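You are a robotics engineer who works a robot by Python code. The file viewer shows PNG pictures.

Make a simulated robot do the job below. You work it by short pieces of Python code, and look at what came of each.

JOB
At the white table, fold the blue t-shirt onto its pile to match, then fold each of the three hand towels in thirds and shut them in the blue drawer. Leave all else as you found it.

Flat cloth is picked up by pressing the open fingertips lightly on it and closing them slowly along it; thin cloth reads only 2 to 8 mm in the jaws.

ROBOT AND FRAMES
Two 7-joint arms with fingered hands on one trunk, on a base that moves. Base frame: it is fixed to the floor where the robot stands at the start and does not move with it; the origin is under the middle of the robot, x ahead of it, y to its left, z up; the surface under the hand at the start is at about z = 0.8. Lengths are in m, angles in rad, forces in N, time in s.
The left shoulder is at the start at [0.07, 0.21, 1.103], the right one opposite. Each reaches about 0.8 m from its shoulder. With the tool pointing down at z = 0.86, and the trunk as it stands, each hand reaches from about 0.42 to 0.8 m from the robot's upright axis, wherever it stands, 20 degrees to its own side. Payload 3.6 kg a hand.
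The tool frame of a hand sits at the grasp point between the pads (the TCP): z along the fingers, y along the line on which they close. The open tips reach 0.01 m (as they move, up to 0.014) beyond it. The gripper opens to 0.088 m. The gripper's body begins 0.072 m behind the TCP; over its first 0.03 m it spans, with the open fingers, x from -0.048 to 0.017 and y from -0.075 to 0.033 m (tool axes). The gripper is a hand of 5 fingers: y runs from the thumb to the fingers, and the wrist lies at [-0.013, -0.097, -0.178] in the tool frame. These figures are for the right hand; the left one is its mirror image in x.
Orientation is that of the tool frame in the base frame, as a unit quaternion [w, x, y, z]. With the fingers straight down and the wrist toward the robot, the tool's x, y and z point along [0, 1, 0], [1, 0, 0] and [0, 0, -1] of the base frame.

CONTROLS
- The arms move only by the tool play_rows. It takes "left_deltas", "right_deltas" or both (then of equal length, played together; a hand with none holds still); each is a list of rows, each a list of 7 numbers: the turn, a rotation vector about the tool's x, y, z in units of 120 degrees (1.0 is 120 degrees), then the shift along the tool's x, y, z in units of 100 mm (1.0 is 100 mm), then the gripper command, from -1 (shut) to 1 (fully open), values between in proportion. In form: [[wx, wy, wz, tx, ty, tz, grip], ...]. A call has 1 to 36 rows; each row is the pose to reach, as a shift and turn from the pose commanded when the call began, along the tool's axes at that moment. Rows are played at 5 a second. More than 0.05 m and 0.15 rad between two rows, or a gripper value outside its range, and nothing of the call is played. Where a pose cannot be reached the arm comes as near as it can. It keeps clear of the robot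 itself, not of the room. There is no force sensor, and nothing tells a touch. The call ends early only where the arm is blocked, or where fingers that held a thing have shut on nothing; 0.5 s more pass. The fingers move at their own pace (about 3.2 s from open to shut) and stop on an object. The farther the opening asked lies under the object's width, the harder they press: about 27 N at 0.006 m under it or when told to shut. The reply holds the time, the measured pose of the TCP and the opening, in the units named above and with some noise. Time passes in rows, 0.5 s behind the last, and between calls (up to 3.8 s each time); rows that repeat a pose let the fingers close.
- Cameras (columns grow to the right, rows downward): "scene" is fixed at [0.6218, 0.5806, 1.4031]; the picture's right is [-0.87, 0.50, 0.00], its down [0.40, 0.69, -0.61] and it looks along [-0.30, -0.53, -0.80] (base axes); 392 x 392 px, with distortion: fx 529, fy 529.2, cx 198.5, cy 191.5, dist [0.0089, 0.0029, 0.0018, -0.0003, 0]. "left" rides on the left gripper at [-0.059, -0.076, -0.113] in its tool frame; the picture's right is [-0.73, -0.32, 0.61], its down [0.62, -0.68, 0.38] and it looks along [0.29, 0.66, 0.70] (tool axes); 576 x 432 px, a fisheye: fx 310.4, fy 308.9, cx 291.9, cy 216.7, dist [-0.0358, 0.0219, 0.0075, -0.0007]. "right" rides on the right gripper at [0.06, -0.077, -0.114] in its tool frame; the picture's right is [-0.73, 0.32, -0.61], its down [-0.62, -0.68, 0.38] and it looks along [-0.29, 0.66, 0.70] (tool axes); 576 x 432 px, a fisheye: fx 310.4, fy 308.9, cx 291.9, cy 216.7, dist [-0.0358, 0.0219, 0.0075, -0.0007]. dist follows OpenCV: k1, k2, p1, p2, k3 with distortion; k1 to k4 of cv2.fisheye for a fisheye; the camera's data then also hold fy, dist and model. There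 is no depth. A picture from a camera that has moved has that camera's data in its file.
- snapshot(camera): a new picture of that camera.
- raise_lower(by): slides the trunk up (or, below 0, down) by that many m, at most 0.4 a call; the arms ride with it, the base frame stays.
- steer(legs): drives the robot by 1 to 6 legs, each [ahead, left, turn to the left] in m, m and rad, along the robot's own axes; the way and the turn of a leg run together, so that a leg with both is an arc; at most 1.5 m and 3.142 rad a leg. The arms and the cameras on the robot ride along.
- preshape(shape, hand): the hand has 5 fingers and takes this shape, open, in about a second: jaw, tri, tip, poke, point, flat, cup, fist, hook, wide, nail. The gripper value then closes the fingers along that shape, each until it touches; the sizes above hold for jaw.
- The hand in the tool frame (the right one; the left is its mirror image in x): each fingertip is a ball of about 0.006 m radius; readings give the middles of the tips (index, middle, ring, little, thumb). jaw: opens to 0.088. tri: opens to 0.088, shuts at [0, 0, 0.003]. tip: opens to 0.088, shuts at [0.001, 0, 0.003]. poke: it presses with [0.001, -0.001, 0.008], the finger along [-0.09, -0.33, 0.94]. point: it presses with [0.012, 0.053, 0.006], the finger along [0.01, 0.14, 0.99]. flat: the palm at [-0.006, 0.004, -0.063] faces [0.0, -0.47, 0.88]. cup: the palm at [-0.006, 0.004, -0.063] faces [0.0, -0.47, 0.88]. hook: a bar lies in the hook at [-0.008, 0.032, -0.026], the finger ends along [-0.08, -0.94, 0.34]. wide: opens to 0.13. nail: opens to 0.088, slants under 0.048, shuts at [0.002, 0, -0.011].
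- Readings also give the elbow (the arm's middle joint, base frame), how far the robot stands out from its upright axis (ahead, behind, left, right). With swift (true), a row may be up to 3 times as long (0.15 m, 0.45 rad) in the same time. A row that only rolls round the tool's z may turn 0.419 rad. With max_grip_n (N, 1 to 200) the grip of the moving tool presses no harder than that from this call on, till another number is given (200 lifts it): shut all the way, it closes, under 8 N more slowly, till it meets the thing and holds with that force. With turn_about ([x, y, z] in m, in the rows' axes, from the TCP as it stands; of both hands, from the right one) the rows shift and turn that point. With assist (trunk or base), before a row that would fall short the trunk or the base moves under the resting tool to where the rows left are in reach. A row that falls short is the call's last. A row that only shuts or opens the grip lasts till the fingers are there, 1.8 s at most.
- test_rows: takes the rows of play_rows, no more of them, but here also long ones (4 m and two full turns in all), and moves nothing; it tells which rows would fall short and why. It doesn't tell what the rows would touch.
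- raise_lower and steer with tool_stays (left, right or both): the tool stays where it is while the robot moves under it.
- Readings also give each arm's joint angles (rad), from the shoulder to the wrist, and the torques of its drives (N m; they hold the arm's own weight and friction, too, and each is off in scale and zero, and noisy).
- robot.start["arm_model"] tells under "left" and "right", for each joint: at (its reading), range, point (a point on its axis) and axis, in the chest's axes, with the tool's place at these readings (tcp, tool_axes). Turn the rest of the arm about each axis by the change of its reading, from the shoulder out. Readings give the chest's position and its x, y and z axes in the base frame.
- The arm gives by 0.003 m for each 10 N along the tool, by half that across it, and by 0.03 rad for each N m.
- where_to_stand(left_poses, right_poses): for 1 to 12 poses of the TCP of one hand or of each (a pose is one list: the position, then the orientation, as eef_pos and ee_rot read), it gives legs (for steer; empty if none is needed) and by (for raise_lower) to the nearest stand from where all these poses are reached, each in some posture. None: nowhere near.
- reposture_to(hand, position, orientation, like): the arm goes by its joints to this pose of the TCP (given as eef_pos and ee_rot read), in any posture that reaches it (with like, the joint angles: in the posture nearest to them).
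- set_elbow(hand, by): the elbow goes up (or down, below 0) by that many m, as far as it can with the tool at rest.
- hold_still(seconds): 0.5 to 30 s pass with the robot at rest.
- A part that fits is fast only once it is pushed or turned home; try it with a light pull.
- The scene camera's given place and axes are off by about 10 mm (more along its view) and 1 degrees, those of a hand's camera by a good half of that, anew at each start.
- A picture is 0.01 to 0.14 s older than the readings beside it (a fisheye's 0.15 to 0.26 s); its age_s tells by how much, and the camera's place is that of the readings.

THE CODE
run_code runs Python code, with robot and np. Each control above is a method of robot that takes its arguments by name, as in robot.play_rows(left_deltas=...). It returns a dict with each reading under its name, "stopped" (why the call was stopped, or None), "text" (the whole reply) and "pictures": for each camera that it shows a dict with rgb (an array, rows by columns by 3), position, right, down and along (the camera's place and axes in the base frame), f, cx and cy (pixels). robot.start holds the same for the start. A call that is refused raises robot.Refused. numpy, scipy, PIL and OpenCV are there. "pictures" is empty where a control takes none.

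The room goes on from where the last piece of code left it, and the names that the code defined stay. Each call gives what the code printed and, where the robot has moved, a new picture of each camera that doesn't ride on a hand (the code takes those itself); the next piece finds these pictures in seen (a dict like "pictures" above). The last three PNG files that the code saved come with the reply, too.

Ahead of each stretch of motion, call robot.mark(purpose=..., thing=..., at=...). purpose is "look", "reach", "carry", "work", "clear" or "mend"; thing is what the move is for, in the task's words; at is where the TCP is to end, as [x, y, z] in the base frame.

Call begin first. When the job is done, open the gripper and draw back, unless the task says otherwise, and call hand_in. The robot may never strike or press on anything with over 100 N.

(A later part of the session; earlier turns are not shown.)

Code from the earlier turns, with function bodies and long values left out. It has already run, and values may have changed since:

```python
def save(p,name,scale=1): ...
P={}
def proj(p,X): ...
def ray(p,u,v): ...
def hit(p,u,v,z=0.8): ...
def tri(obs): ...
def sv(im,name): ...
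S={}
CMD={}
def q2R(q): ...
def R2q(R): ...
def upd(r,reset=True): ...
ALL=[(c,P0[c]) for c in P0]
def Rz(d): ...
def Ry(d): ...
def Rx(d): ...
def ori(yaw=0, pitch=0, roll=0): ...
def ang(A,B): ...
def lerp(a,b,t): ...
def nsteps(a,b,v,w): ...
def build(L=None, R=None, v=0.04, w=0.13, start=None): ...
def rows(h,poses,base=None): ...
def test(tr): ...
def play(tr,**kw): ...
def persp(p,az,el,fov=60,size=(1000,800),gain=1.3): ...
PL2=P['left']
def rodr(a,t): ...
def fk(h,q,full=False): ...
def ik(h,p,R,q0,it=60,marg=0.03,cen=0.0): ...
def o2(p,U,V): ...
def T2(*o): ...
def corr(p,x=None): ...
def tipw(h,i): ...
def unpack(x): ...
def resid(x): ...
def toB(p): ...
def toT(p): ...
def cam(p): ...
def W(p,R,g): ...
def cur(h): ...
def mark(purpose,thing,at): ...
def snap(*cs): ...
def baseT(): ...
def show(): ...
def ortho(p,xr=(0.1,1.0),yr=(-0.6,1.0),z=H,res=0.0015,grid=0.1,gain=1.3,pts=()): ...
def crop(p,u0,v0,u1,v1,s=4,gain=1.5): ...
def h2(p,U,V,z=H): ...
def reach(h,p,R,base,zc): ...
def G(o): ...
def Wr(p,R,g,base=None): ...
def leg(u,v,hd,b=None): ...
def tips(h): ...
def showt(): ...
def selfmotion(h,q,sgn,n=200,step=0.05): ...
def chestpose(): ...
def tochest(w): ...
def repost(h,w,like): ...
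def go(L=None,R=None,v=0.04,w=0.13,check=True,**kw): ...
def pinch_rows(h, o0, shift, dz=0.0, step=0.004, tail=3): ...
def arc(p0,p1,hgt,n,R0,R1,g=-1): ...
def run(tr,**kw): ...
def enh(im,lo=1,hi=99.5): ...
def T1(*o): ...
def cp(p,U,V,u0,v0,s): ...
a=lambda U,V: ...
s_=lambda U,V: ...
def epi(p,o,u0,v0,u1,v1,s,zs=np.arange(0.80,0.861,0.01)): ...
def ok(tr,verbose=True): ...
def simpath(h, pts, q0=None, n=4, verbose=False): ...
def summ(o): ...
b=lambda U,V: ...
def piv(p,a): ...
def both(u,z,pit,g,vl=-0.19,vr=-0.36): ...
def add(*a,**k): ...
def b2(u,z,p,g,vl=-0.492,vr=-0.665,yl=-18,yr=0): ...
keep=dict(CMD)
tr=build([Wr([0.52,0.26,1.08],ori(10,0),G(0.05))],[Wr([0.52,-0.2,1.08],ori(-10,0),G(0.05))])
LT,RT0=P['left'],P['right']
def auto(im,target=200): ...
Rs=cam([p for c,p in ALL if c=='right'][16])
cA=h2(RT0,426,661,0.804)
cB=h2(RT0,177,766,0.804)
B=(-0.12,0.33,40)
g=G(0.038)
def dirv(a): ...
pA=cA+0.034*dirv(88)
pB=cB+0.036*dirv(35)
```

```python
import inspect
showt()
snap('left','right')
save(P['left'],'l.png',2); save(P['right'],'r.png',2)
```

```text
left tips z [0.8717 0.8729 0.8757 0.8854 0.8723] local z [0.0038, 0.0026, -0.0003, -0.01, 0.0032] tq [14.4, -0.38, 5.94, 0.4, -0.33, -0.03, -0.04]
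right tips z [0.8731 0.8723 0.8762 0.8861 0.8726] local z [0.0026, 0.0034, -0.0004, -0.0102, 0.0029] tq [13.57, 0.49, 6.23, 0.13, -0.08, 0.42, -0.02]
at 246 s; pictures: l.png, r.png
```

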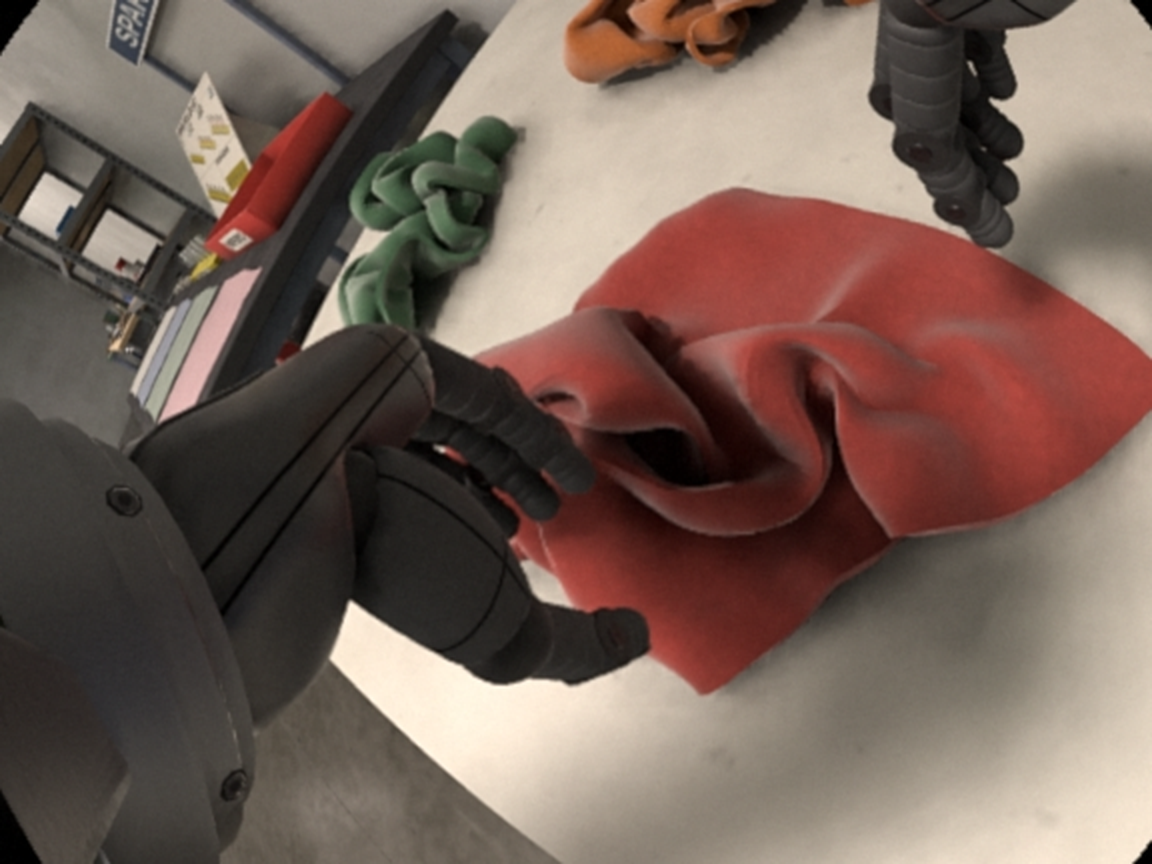

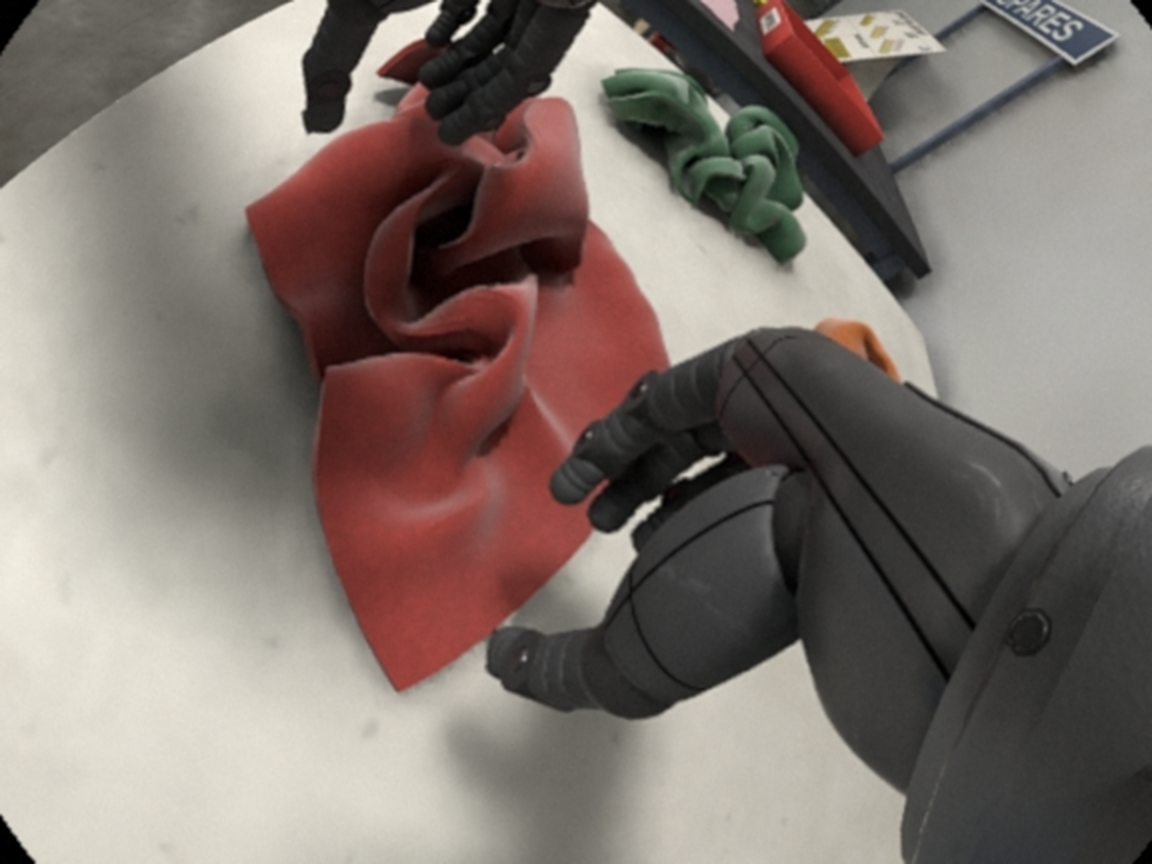

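```python
print(h2(P['left'],705,692,0.802), h2(P['right'],247,210,0.802), h2(P['right'],398,690,0.802))
T2((P['left'],705,692),(P['right'],247,210))
T2((P['left'],890,540),(P['right'],323,375))
tl=tips('left');tr_=tips('right');print(tl.round(3));print(tr_.round(3))
pts=list(tl[[0,1,2,4]])+list(tr_[[0,1,2,4]])
a=ortho(P['left'],(0.15,0.55),(0.5,0.95),0.802,0.0008,0.05,1.2,pts);b=ortho(P['right'],(0.15,0.55),(0.5,0.95),0.802,0.0008,0.05,1.2,pts)
sv(np.hstack([a,b]),'o.png')
```

```text
[0.24449206 0.71526146 0.802     ] [0.24496949 0.71511102 0.802     ] [0.37731536 0.57980715 0.802     ]
[0.2445 0.7158 0.8011] [0.0002 0.0002]
[0.3102 0.6699 0.8017] [0.0001 0.0001]
[[0.296 0.742 0.872]
 [0.285 0.752 0.873]
 [0.276 0.761 0.876]
 [0.265 0.77  0.885]
 [0.259 0.706 0.872]]
[[0.378 0.636 0.873]
 [0.391 0.635 0.872]
 [0.406 0.632 0.876]
 [0.419 0.632 0.886]
 [0.374 0.586 0.873]]
at 246 s; pictures: o.png
```

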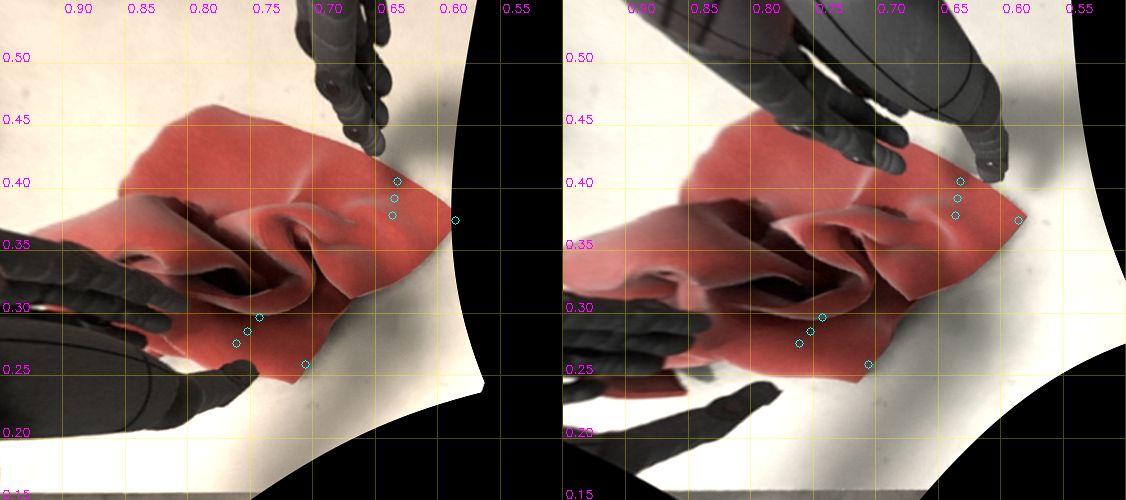

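```python
ims=[]
for z in (0.815,0.825,0.835):
    a=ortho(P['left'],(0.22,0.42),(0.62,0.85),z,0.0007,0.02,1.6,pts);b=ortho(P['right'],(0.22,0.42),(0.62,0.85),z,0.0007,0.02,1.6,pts)
    ims.append(np.vstack([a,b]))
sv(np.hstack(ims),'o.png')
print(P['left']['position'],P['right']['position'])
```

```text
[0.27225494 0.62029649 0.99562639] [0.30849528 0.54764853 0.99401214]
at 246 s; pictures: o.png
```

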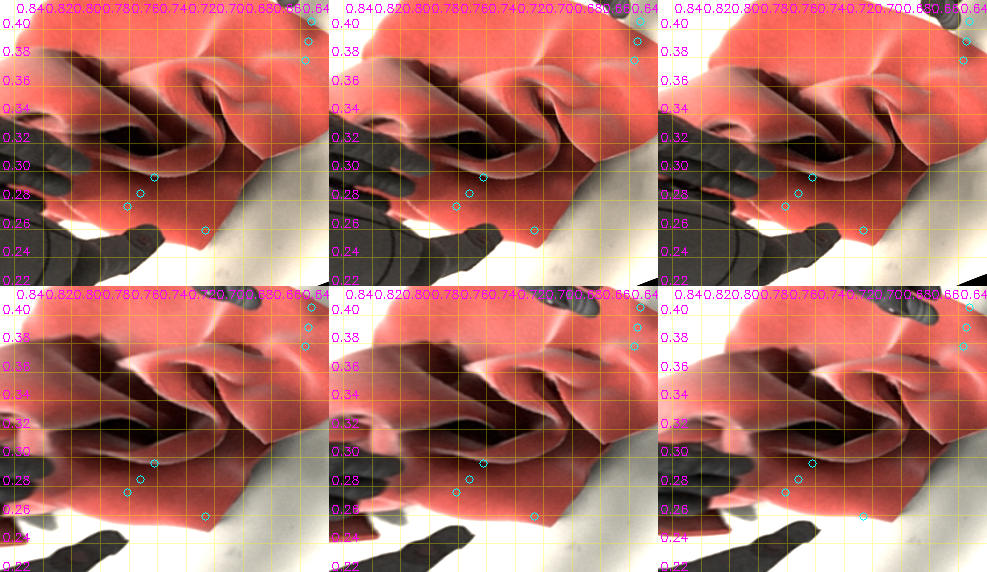

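```python
pB=np.array([0.268,0.741,0.8085]);pA=np.array([0.380,0.615,0.8085])
mark('reach','red hand towel corners',pB)
g=G(0.035)
go([W(pB+[0,0,0.02],ori(55),g),W(pB,ori(55),g)],[W(pA+[0,0,0.02],ori(81),g),W(pA,ori(81),g)],v=[0.025,0.007],max_grip_n=15)
showt()
run({'left':pinch_rows('left',0.035,0.6),'right':pinch_rows('right',0.035,0.6)})
showt();show()
snap('left','right')
save(P['left'],'l.png',2); save(P['right'],'r.png',2)
```

```text
left tips z [0.8141 0.8142 0.818  0.8269 0.814 ] local z [0.0034, 0.0032, -0.0006, -0.0096, 0.0025] tq [4.64, -0.32, -0.08, 1.08, 1.54, 0.66, -0.1]
right tips z [0.809  0.8089 0.8115 0.8222 0.8083] local z [0.003, 0.0032, 0.0006, -0.0101, 0.0035] tq [10.98, -0.33, 3.22, -0.18, 0.19, -0.08, -0.07]
left tips z [0.8139 0.8133 0.8157 0.826  0.8155] local z [0.0017, 0.0023, -0.0001, -0.0104, -0.0001] tq [7.2, 0.07, 1.32, 0.21, 0.81, 0.33, -0.04]
right tips z [0.8086 0.8098 0.8106 0.8202 0.8136] local z [0.0019, 0.0007, 0.0, -0.0096, -0.0031] tq [12.57, -0.06, 4.38, 0.13, 0.02, 0.21, 0.03]
t 250.1 stopped None baseT [-0.12   0.324 40.626] chest z 1.2238
left [0.275  0.7473 0.8155] cmd [0.2733 0.7486 0.8085] angerr 0.011 open 0.0113 q [1.34, 0.305, -2.009, 1.431, 0.648, -1.103, 1.838] elbow [-0.02  0.77  1.14]
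right [0.3814 0.6219 0.8105] cmd [0.3815 0.6242 0.8085] angerr 0.005 open 0.0081 q [1.368, 0.545, -2.049, 1.405, 1.072, -0.361, 0.562] elbow [0.37 0.28 1.16]
at 250 s; pictures: scene, l.png, r.png
```

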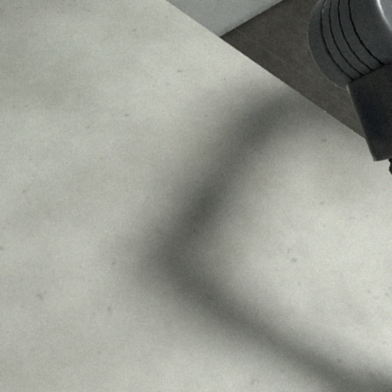

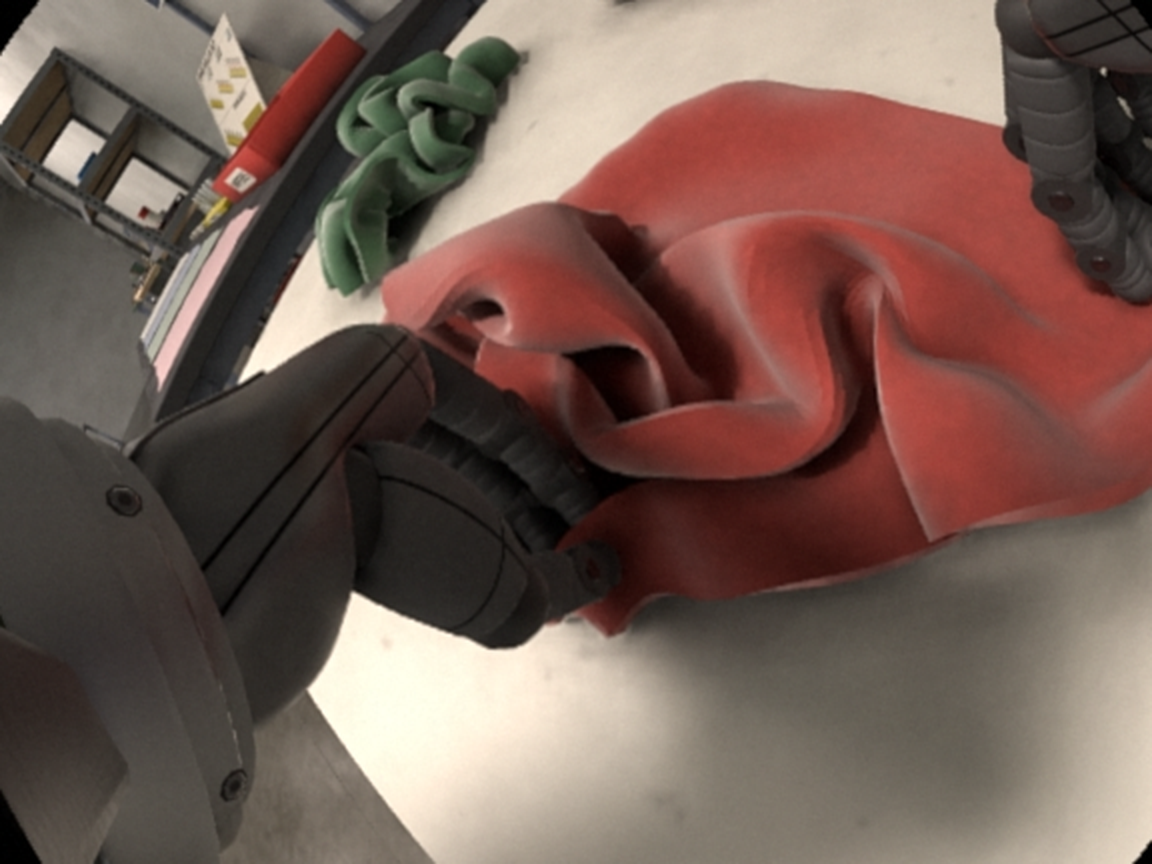

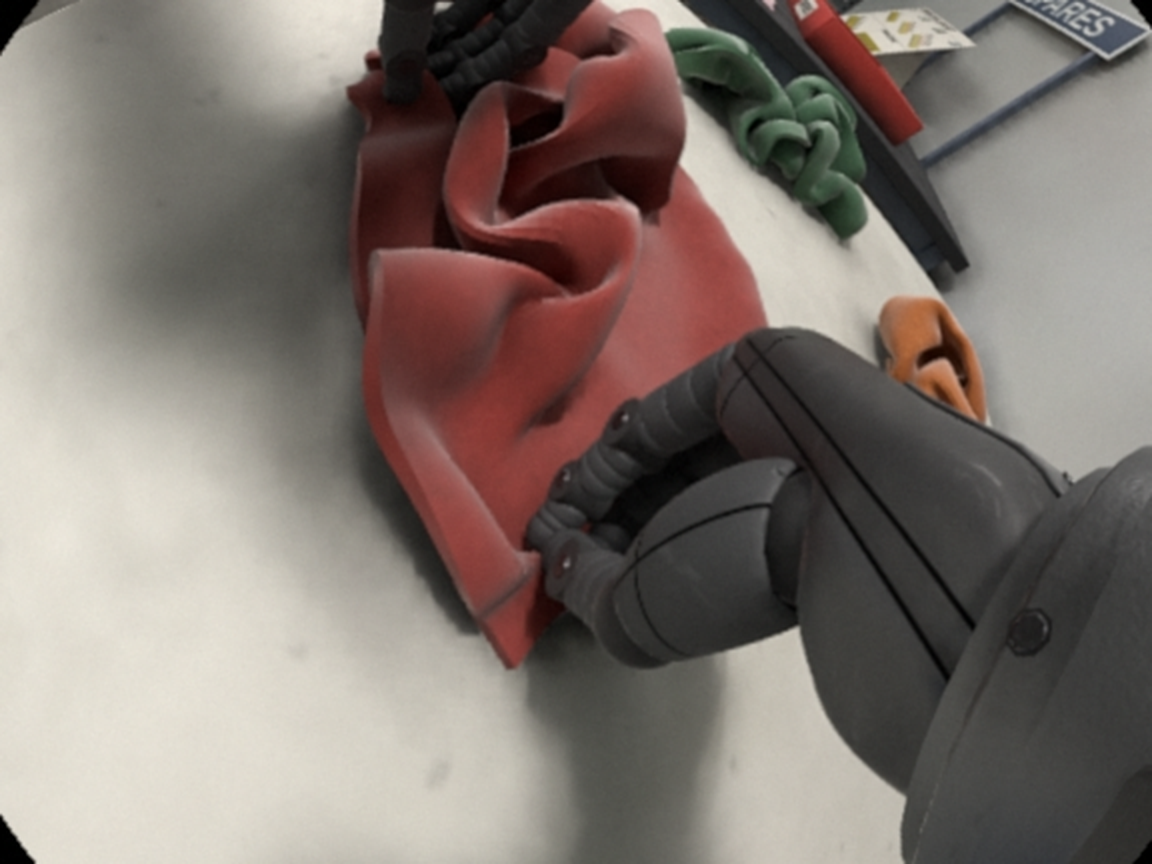

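```python
b=baseT()
for h in('left','right'):
    p,R,_=cur(h); print(h,(Rz(-b[2])@(p-[b[0],b[1],0])).round(3))
```

```text
left [0.575 0.066 0.808]
right [ 0.577 -0.099  0.808]
at 250 s; pictures: none, as the robot has not moved
```

```python
L=[Wr([0.575,0.068,0.86],ori(10),-1),Wr([0.57,0.095,1.02],ori(0),-1)]
R_=[Wr([0.577,-0.099,0.86],ori(35),-1),Wr([0.57,-0.105,1.02],ori(12),-1)]
mark('carry','red hand towel',toT(L[-1][0]))
go(L,R_,v=[0.02,0.035])
show()
snap('left','right')
save(P['left'],'l.png',2); save(P['right'],'r.png',2)
```

```text
!! time: 251.8
left_eef_pos: [0.1032, 0.794, 0.9258]
left_ee_rot: [0.0, 0.271, 0.962, -0.001]
left_opening: 0.0064
left_shape: jaw
left_fingertips: [[-0.0052, 0.0104, 0.0021], [0.0102, 0.0078, 0.0029], [0.0221, 0.0041, 0.0003], [0.0366, 0.0052, -0.0101], [-0.0007, -0.0045, 0.0006]]
left_joint angles: [1.593, 0.473, -1.976, 1.721, 0.822, -1.133, 1.651]
left_joint torques: [14.51, -0.13, 6.33, 0.12, -0.36, -0.03, -0.02]
left_elbow: [-0.223, 0.776, 1.218]
right_eef_pos: [0.2471, 0.6841, 0.9252]
right_ee_rot: [0.0, 0.103, 0.995, 0.003]
right_opening: 0.0
right_shape: jaw
right_fingertips: [[0.0061, 0.0037, 0.0039], [-0.0087, 0.0034, 0.0032], [-0.0229, 0.0023, 0.0005], [-0.0362, 0.0035, -0.0099], [-0.0013, -0.0022, 0.0024]]
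right_joint angles: [1.548, 0.679, -1.916, 1.73, 0.939, -0.742, 0.942]
right_joint torques: [13.68, 0.34, 6.23, 0.12, -0.12, 0.24, 0.02]
right_elbow: [0.32, 0.322, 1.207]
left joints allow a turn about the tool's z of: [0.873, -1.396]
right joints allow a turn about the tool's z of: [2.094, -0.349]
trunk travel left (down, up): [-0.758, 0.182]
robot x, y, heading: [-0.1841, 0.2923, 0.915]
stands out: [0.61, 0.27, 0.4, 0.46]
chest position: [-0.1782, 0.2986, 1.2223]
chest axes: [[0.6081, 0.7938, -0.003], [-0.7938, 0.6081, 0.0001], [0.0019, 0.0024, 1.0]]
stopped in row 6 (right hand): the held thing left the tool; the commanded pose is now the measured one
Traceback (most recent call last):
  File "code96", line 4, in <module>
    go(L,R_,v=[0.02,0.035])
    ~~^^^^^^^^^^^^^^^^^^^^^
  File "code25", line 13, in go
    if not play(tr,**kw): raise RuntimeError('stopped')
                          ^^^^^^^^^^^^^^^^^^^^^^^^^^^^^
RuntimeError: stopped
at 252 s; pictures: scene
```

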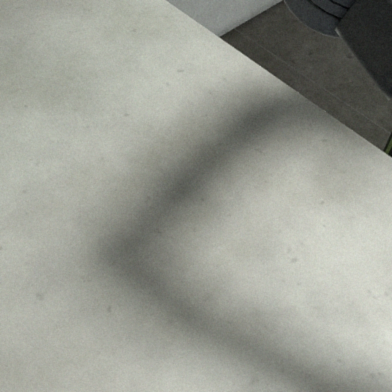

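```python
show()
snap('left','right')
save(P['left'],'l.png',2); save(P['right'],'r.png',2)
```

```text
t 251.8 stopped stopped in row 6 (right hand): the held thing left the tool; the commanded pose is now the measured one baseT [-0.12   0.324 40.626] chest z 1.2223
left [0.2634 0.7561 0.9258] cmd [0.2634 0.7561 0.9258] angerr 0.000 open 0.0064 q [1.593, 0.473, -1.976, 1.721, 0.822, -1.133, 1.651] elbow [-0.06  0.81  1.22]
right [0.3818 0.6191 0.9252] cmd [0.3818 0.6191 0.9252] angerr 0.000 open 0.0 q [1.548, 0.679, -1.916, 1.73, 0.939, -0.742, 0.942] elbow [0.38 0.25 1.21]
at 252 s; pictures: l.png, r.png
```

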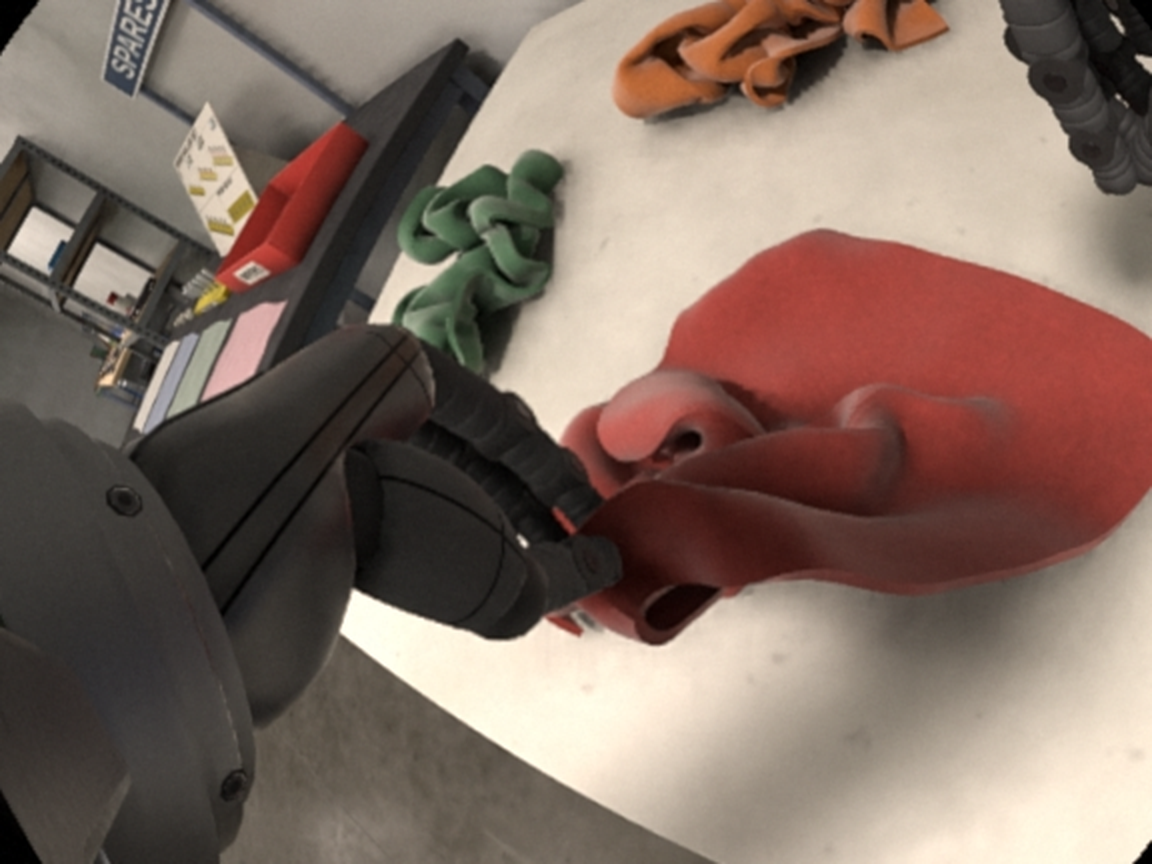

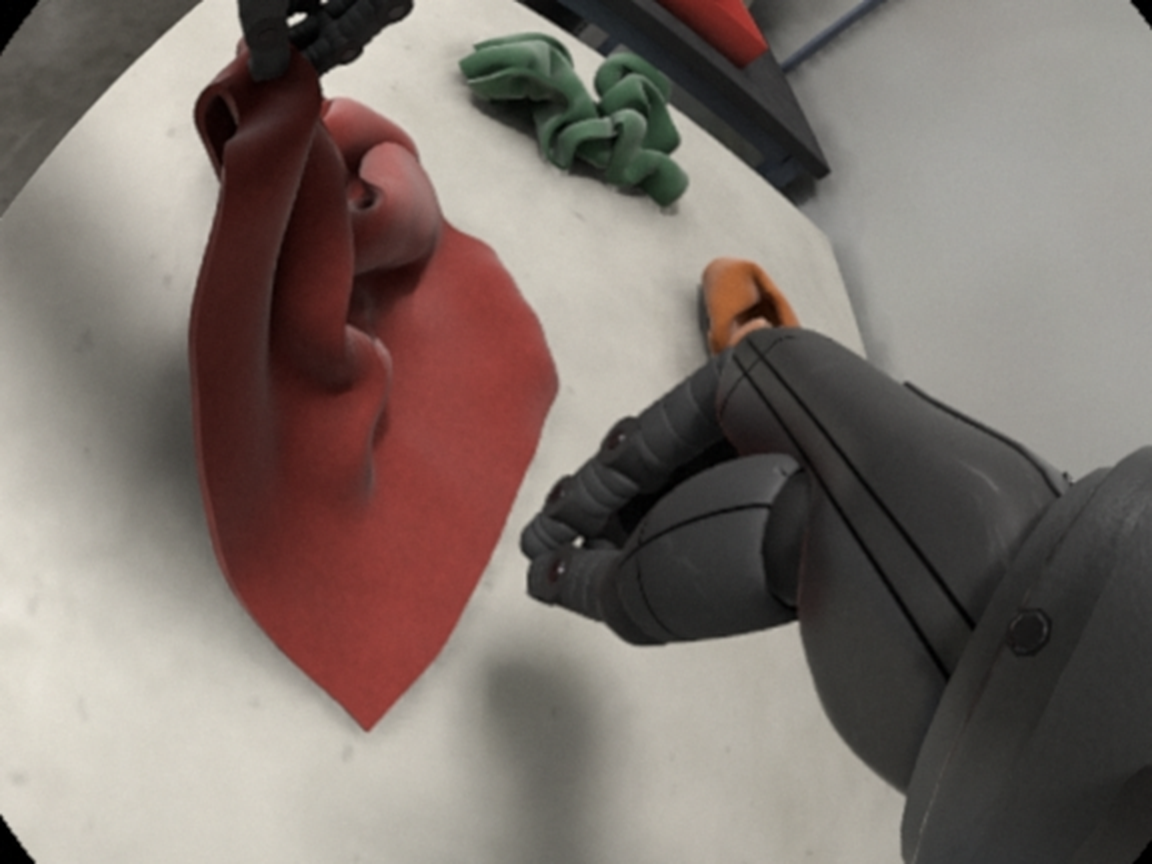

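```python
a=crop(P['left'],240,220,420,340,5,2.2); b=crop(P['right'],70,0,220,120,5,2.2)
sv(np.hstack([a,b]),'c.png')
pl=cam(ALL[-4][1]);pr=cam(ALL[-3][1])
a=crop(pl,240,220,420,340,5,2.2); b=crop(pr,140,0,290,120,5,2.2)
sv(np.hstack([a,b]),'c2.png')
pl=cam(ALL[-6][1]);pr=cam(ALL[-5][1])
a=crop(pl,240,240,420,360,5,1.8); b=crop(pr,110,10,260,130,5,1.8)
sv(np.hstack([a,b]),'c3.png')
print(h2(P['right'],367,732,0.802))
```

```text
[0.38015438 0.57346029 0.802     ]
at 252 s; pictures: c.png, c2.png, c3.png
```

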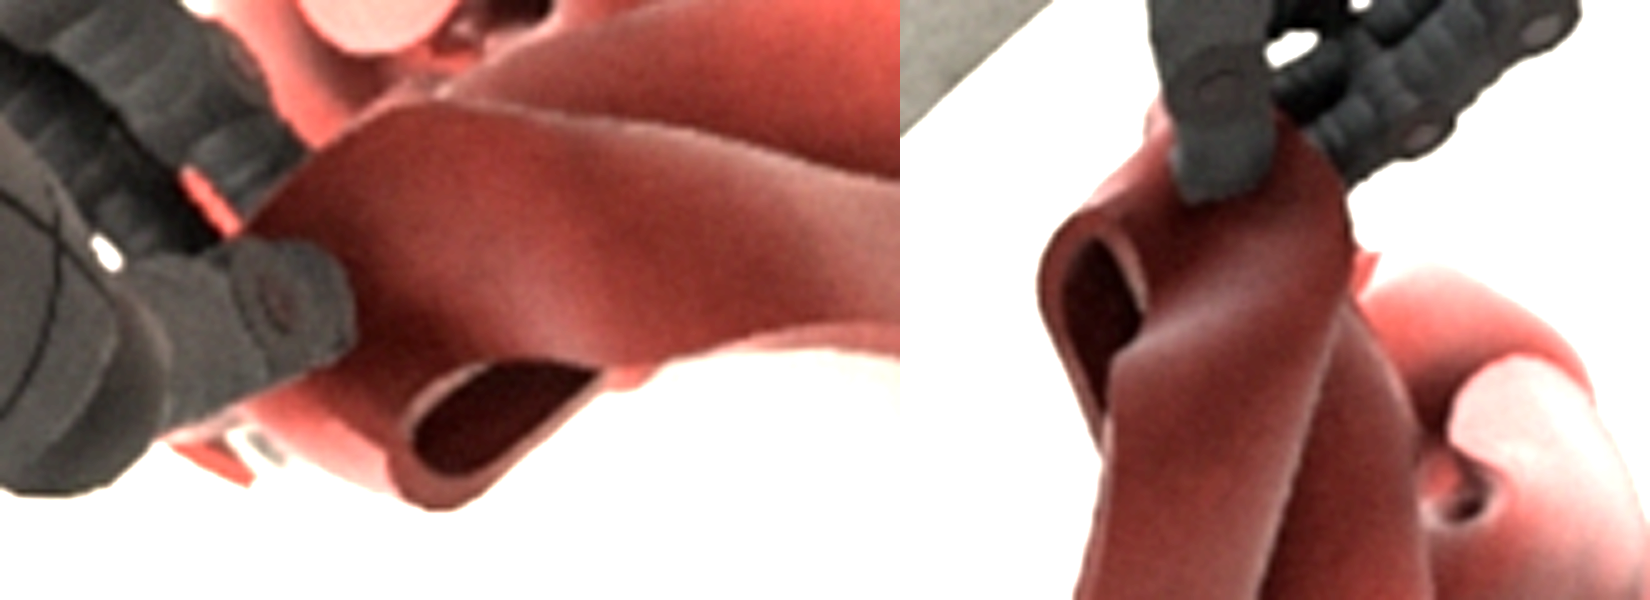

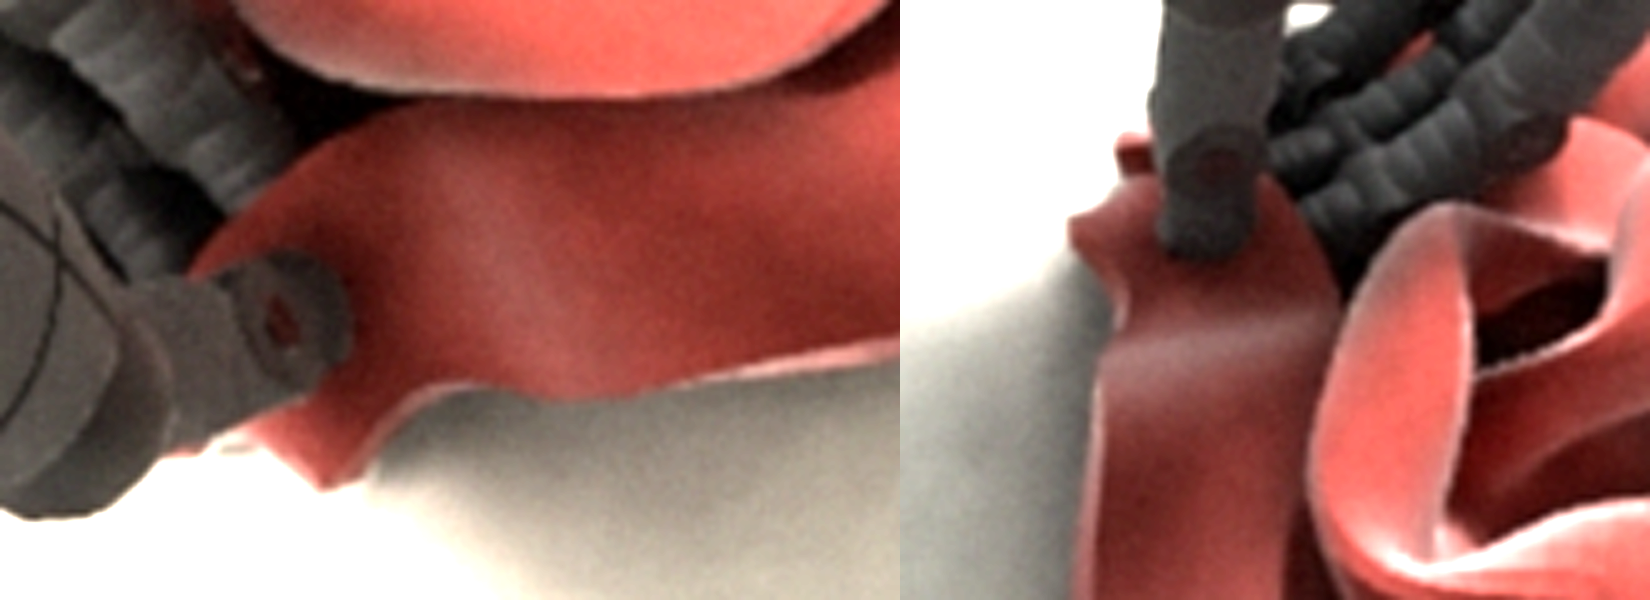

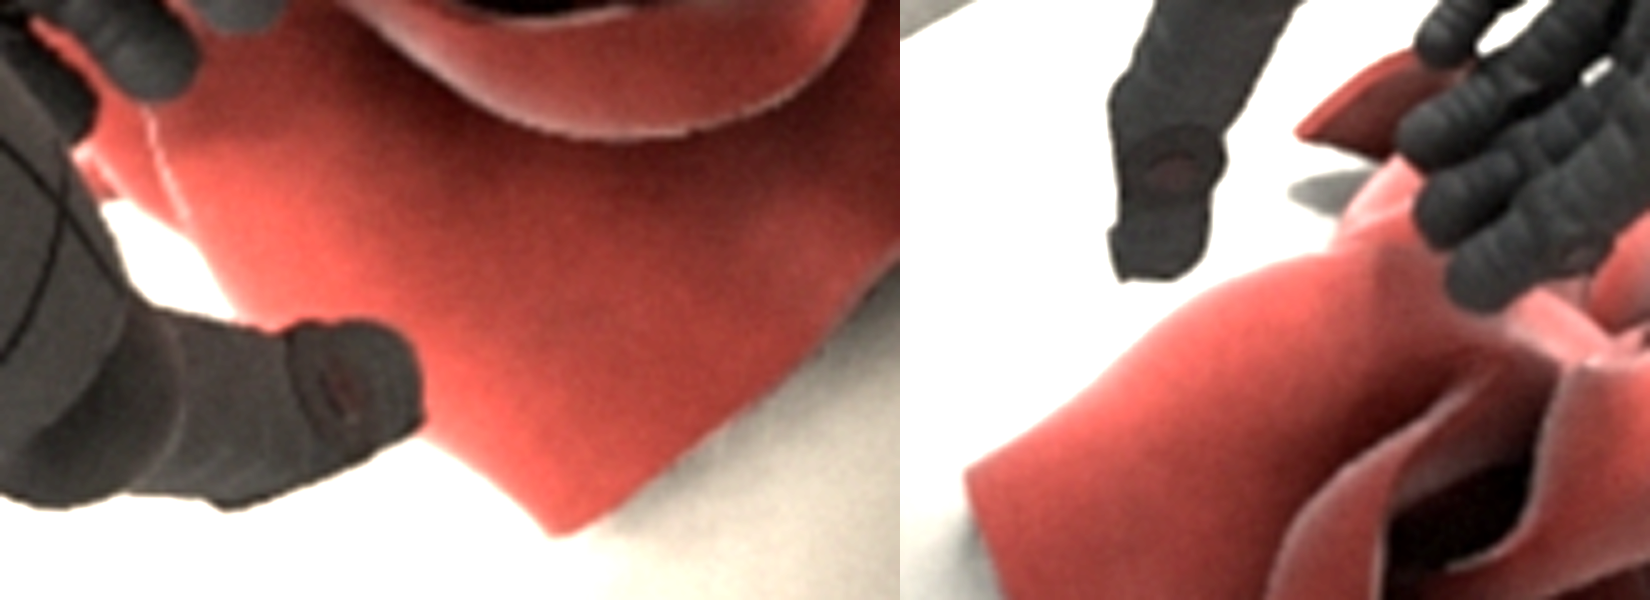

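```python
a=ortho(P['left'],(0.15,0.55),(0.5,0.95),0.802,0.0008,0.05,1.2);b=ortho(P['right'],(0.15,0.55),(0.5,0.95),0.802,0.0008,0.05,1.2)
sv(np.hstack([a,b]),'o.png')
for h in('left','right'):
    p,R,_=cur(h); print(h,p.round(3),np.degrees(np.arctan2(R[1,1],R[0,1])))
sv(np.hstack([crop(P['left'],290,0,490,70,5,1.3)]),'c.png')
sv(crop(P['right'],220,5,360,115,6,1.8),'c2.png')
```

```text
left [0.263 0.756 0.926] 46.73440611479373
right [0.382 0.619 0.925] 66.37975378480363
at 252 s; pictures: o.png, c.png, c2.png
```

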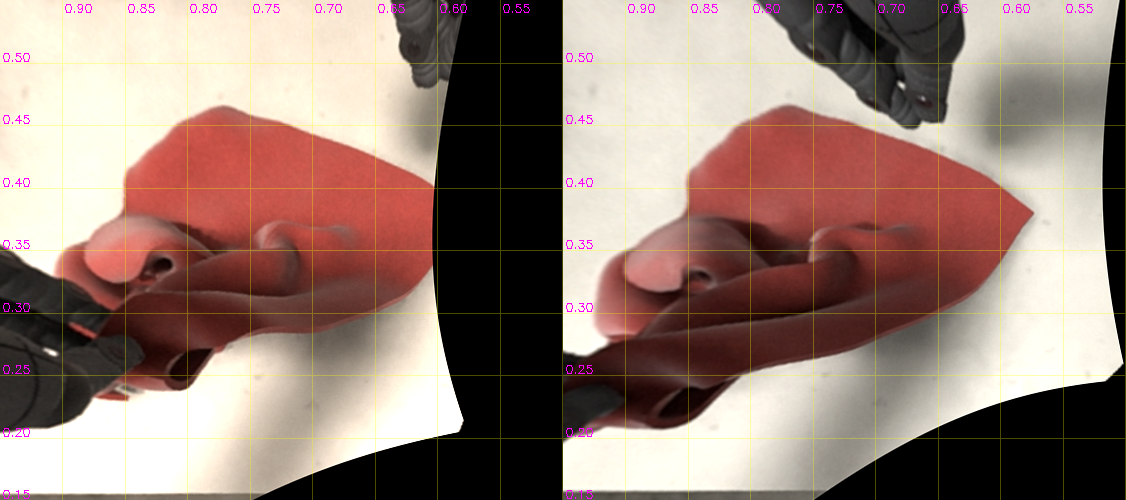

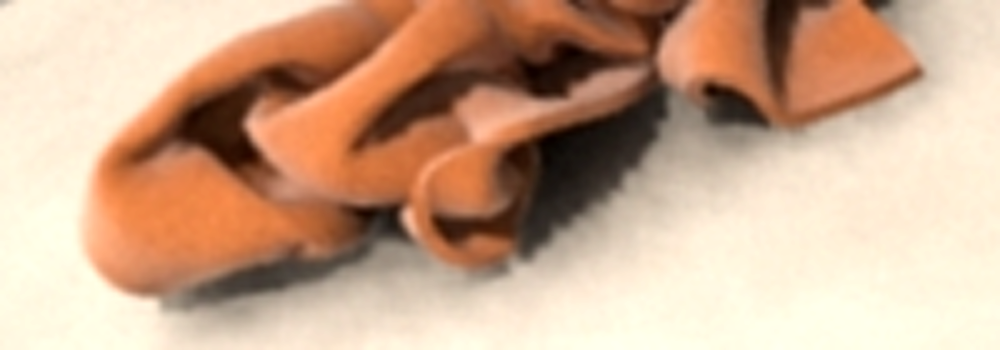

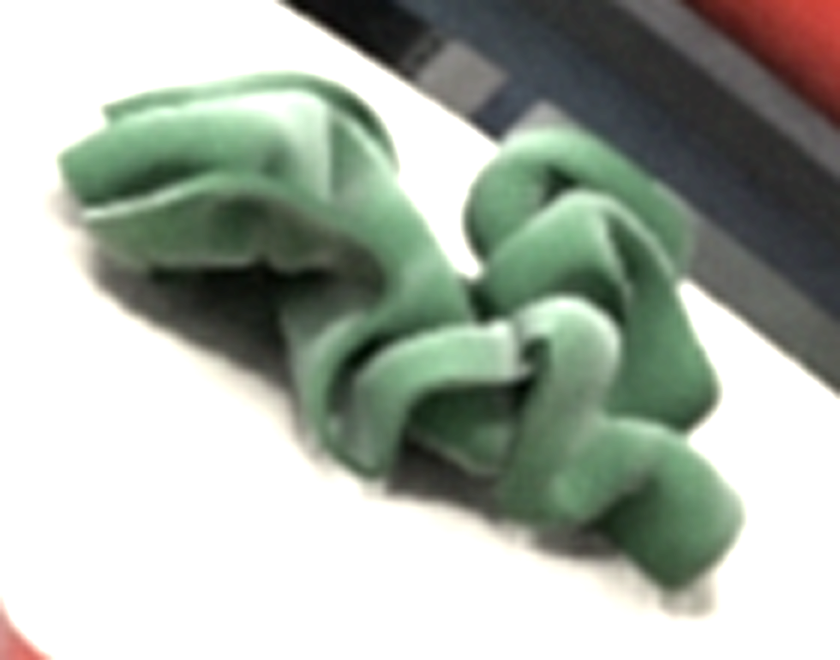

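```python
pA=np.array([0.386,0.620,0.8065])
mark('mend','red hand towel corner',pA)
g=G(0.046)
go(None,[W(pA+[0,0,0.06],ori(76),G(0.03)),W(pA+[0,0,0.02],ori(81),g),W(pA,ori(81),g)],v=[0.015,0.01,0.007],max_grip_n=20)
showt();print(S['right_opening'])
run({'right':pinch_rows('right',0.046,0.0,step=0.004)})
showt();show()
snap('right')
sv(crop(P['right'],150,180,400,400,4,1.6),'r.png')
```

```text
left tips z [0.9235 0.9236 0.9276 0.9366 0.9256] local z [0.003, 0.0029, -0.0011, -0.0101, 0.0009] tq [13.74, -1.14, 6.07, 0.01, -0.31, 0.02, -0.04]
right tips z [0.8081 0.8084 0.8123 0.8216 0.8094] local z [0.0035, 0.0032, -0.0008, -0.0101, 0.0018] tq [8.77, -0.78, 2.22, 0.14, 0.23, -0.26, -0.04]
0.0455
left tips z [0.923  0.9231 0.9271 0.936  0.9251] local z [0.003, 0.0029, -0.0011, -0.0101, 0.0009] tq [14.3, -0.81, 6.07, 0.37, -0.38, -0.12, 0.02]
right tips z [0.8078 0.8088 0.8102 0.8208 0.8109] local z [0.003, 0.0019, 0.0004, -0.0102, -0.0002] tq [8.88, 0.79, 1.57, -0.01, 0.04, -0.69, -0.08]
t 258.6 stopped None baseT [-0.12   0.324 40.626] chest z 1.2218
left [0.2634 0.7559 0.926 ] cmd [0.2634 0.7561 0.9258] angerr 0.002 open 0.0055 q [1.595, 0.473, -1.974, 1.719, 0.827, -1.133, 1.649] elbow [-0.06  0.81  1.22]
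right [0.3867 0.6211 0.8107] cmd [0.386  0.62   0.8065] angerr 0.009 open 0.009 q [1.367, 0.56, -2.035, 1.407, 1.087, -0.361, 0.539] elbow [0.37 0.28 1.15]
at 259 s; pictures: scene, r.png
```

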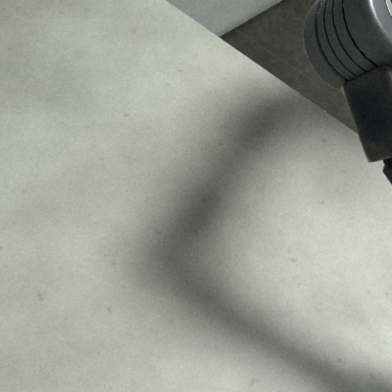

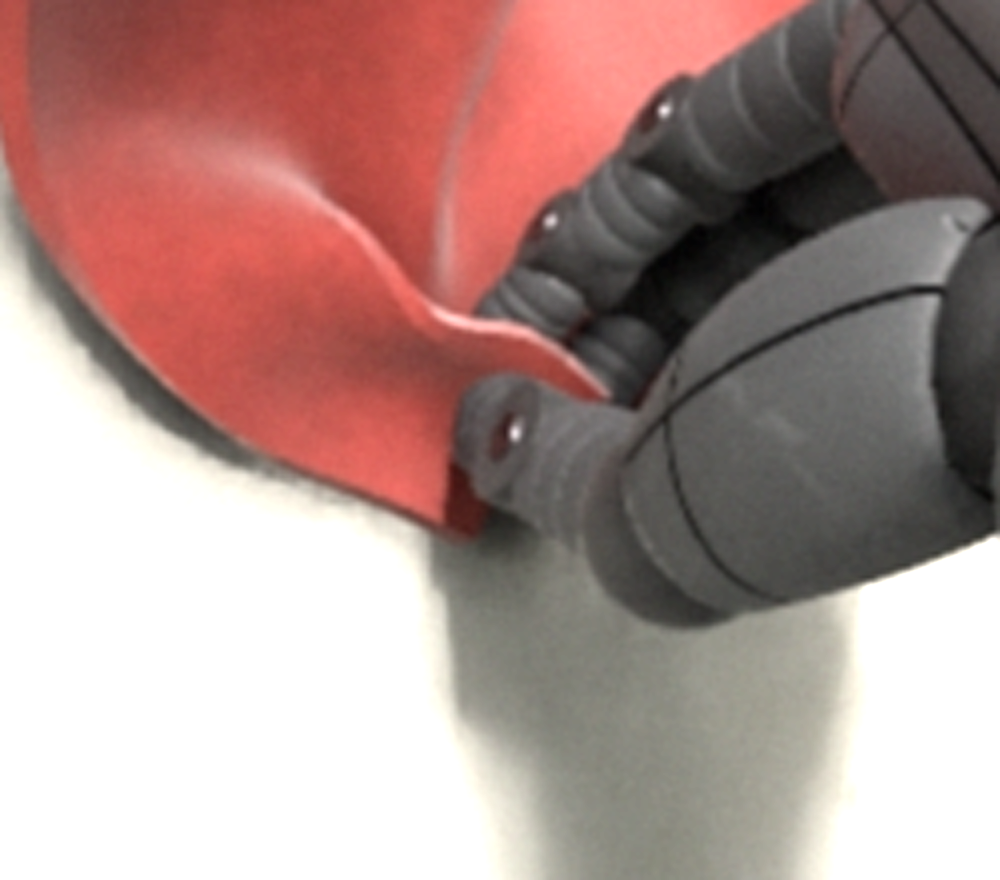

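```python
b=baseT()
L=[Wr([0.572,0.08,0.93],ori(6),-1),Wr([0.57,0.09,1.0],ori(4),-1),Wr([0.57,0.095,1.16],ori(0),-1)]
R_=[Wr([0.577,-0.104,0.85],ori(40),-1),Wr([0.575,-0.104,0.99],ori(28),-1),Wr([0.57,-0.105,1.16],ori(15),-1)]
mark('carry','red hand towel',toT(R_[-1][0]))
go(L,R_,v=[0.015,0.03,0.035])
show()
snap('left','right')
save(P['left'],'l.png',2); save(P['right'],'r.png',2)
```

```text
t 262.7 stopped None baseT [-0.12   0.324 40.626] chest z 1.2227
left [0.2503 0.7657 1.1597] cmd [0.2503 0.767  1.16  ] angerr 0.002 open 0.0055 q [2.103, 0.579, -1.885, 1.775, 1.389, -1.223, 1.244] elbow [-0.11  0.8   1.35]
right [0.3803 0.6155 1.1602] cmd [0.3806 0.6152 1.16  ] angerr 0.003 open 0.0058 q [2.028, 0.682, -1.796, 1.778, 1.429, -1.131, 0.908] elbow [0.36 0.23 1.33]
at 263 s; pictures: scene, l.png, r.png
```

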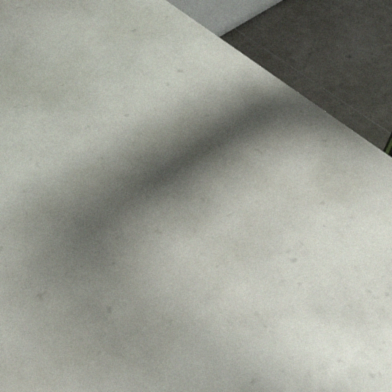

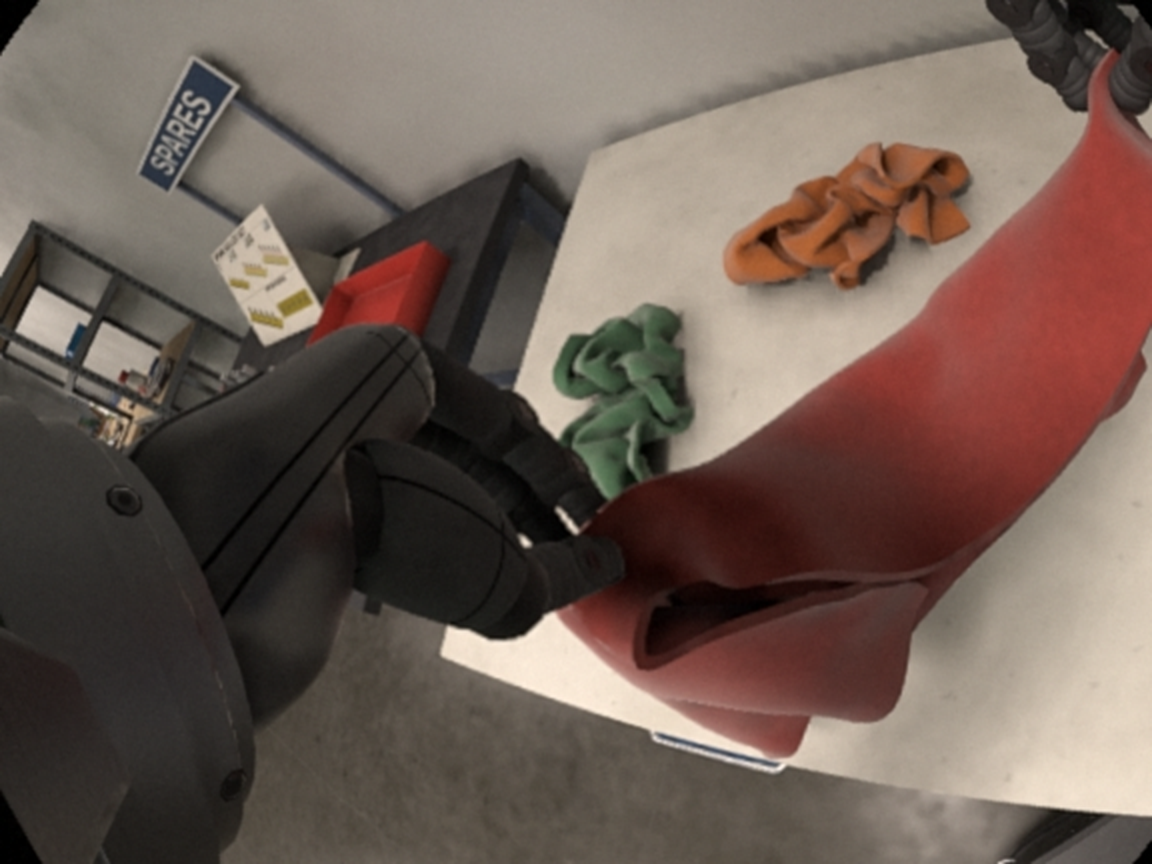

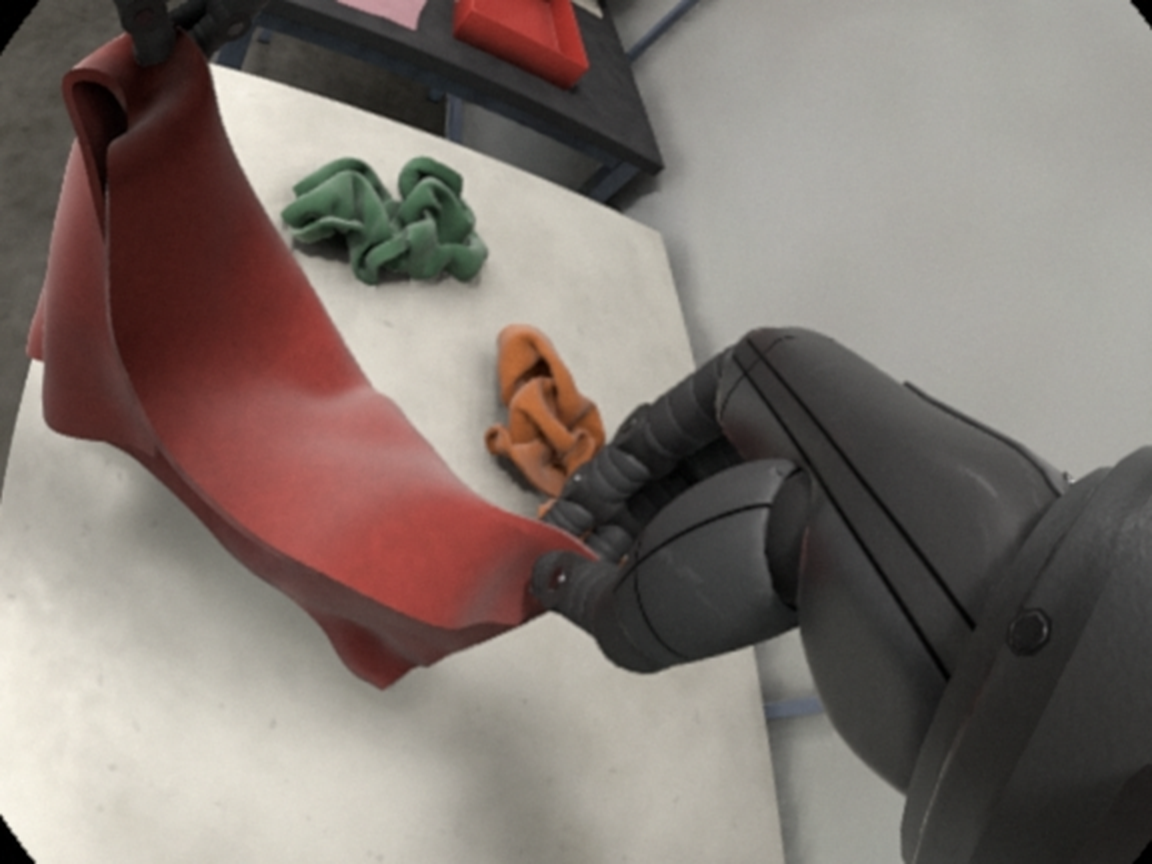

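```python
T2((P['left'],930,300),(P['right'],372,390))
T2((P['left'],1143,365),(P['right'],383,688))
T2((P['left'],880,718),(P['right'],50,428))
T2((P['left'],795,755),(P['right'],30,358))
T2((P['left'],645,668),(P['right'],66,80))
T2((P['left'],925,585),(P['right'],160,455))
RED1=(P['left'],P['right'])
sv(crop(P['left'],270,180,576,400,4,1.8),'c.png')
sv(crop(P['right'],0,0,310,360,3,1.8),'c2.png')
```

```text
[0.3585 0.6913 1.0937] [0.0005 0.0005]
[0.4049 0.5879 0.9563] [0.0035 0.0035]
[0.2088 0.7312 0.9084] [0.0001 0.0001]
[0.1742 0.789  0.8775] [0.0011 0.0011]
[0.2241 0.7507 1.1417] [0.0007 0.0007]
[0.2837 0.712  0.944 ] [0.0004 0.0004]
at 263 s; pictures: c.png, c2.png
```

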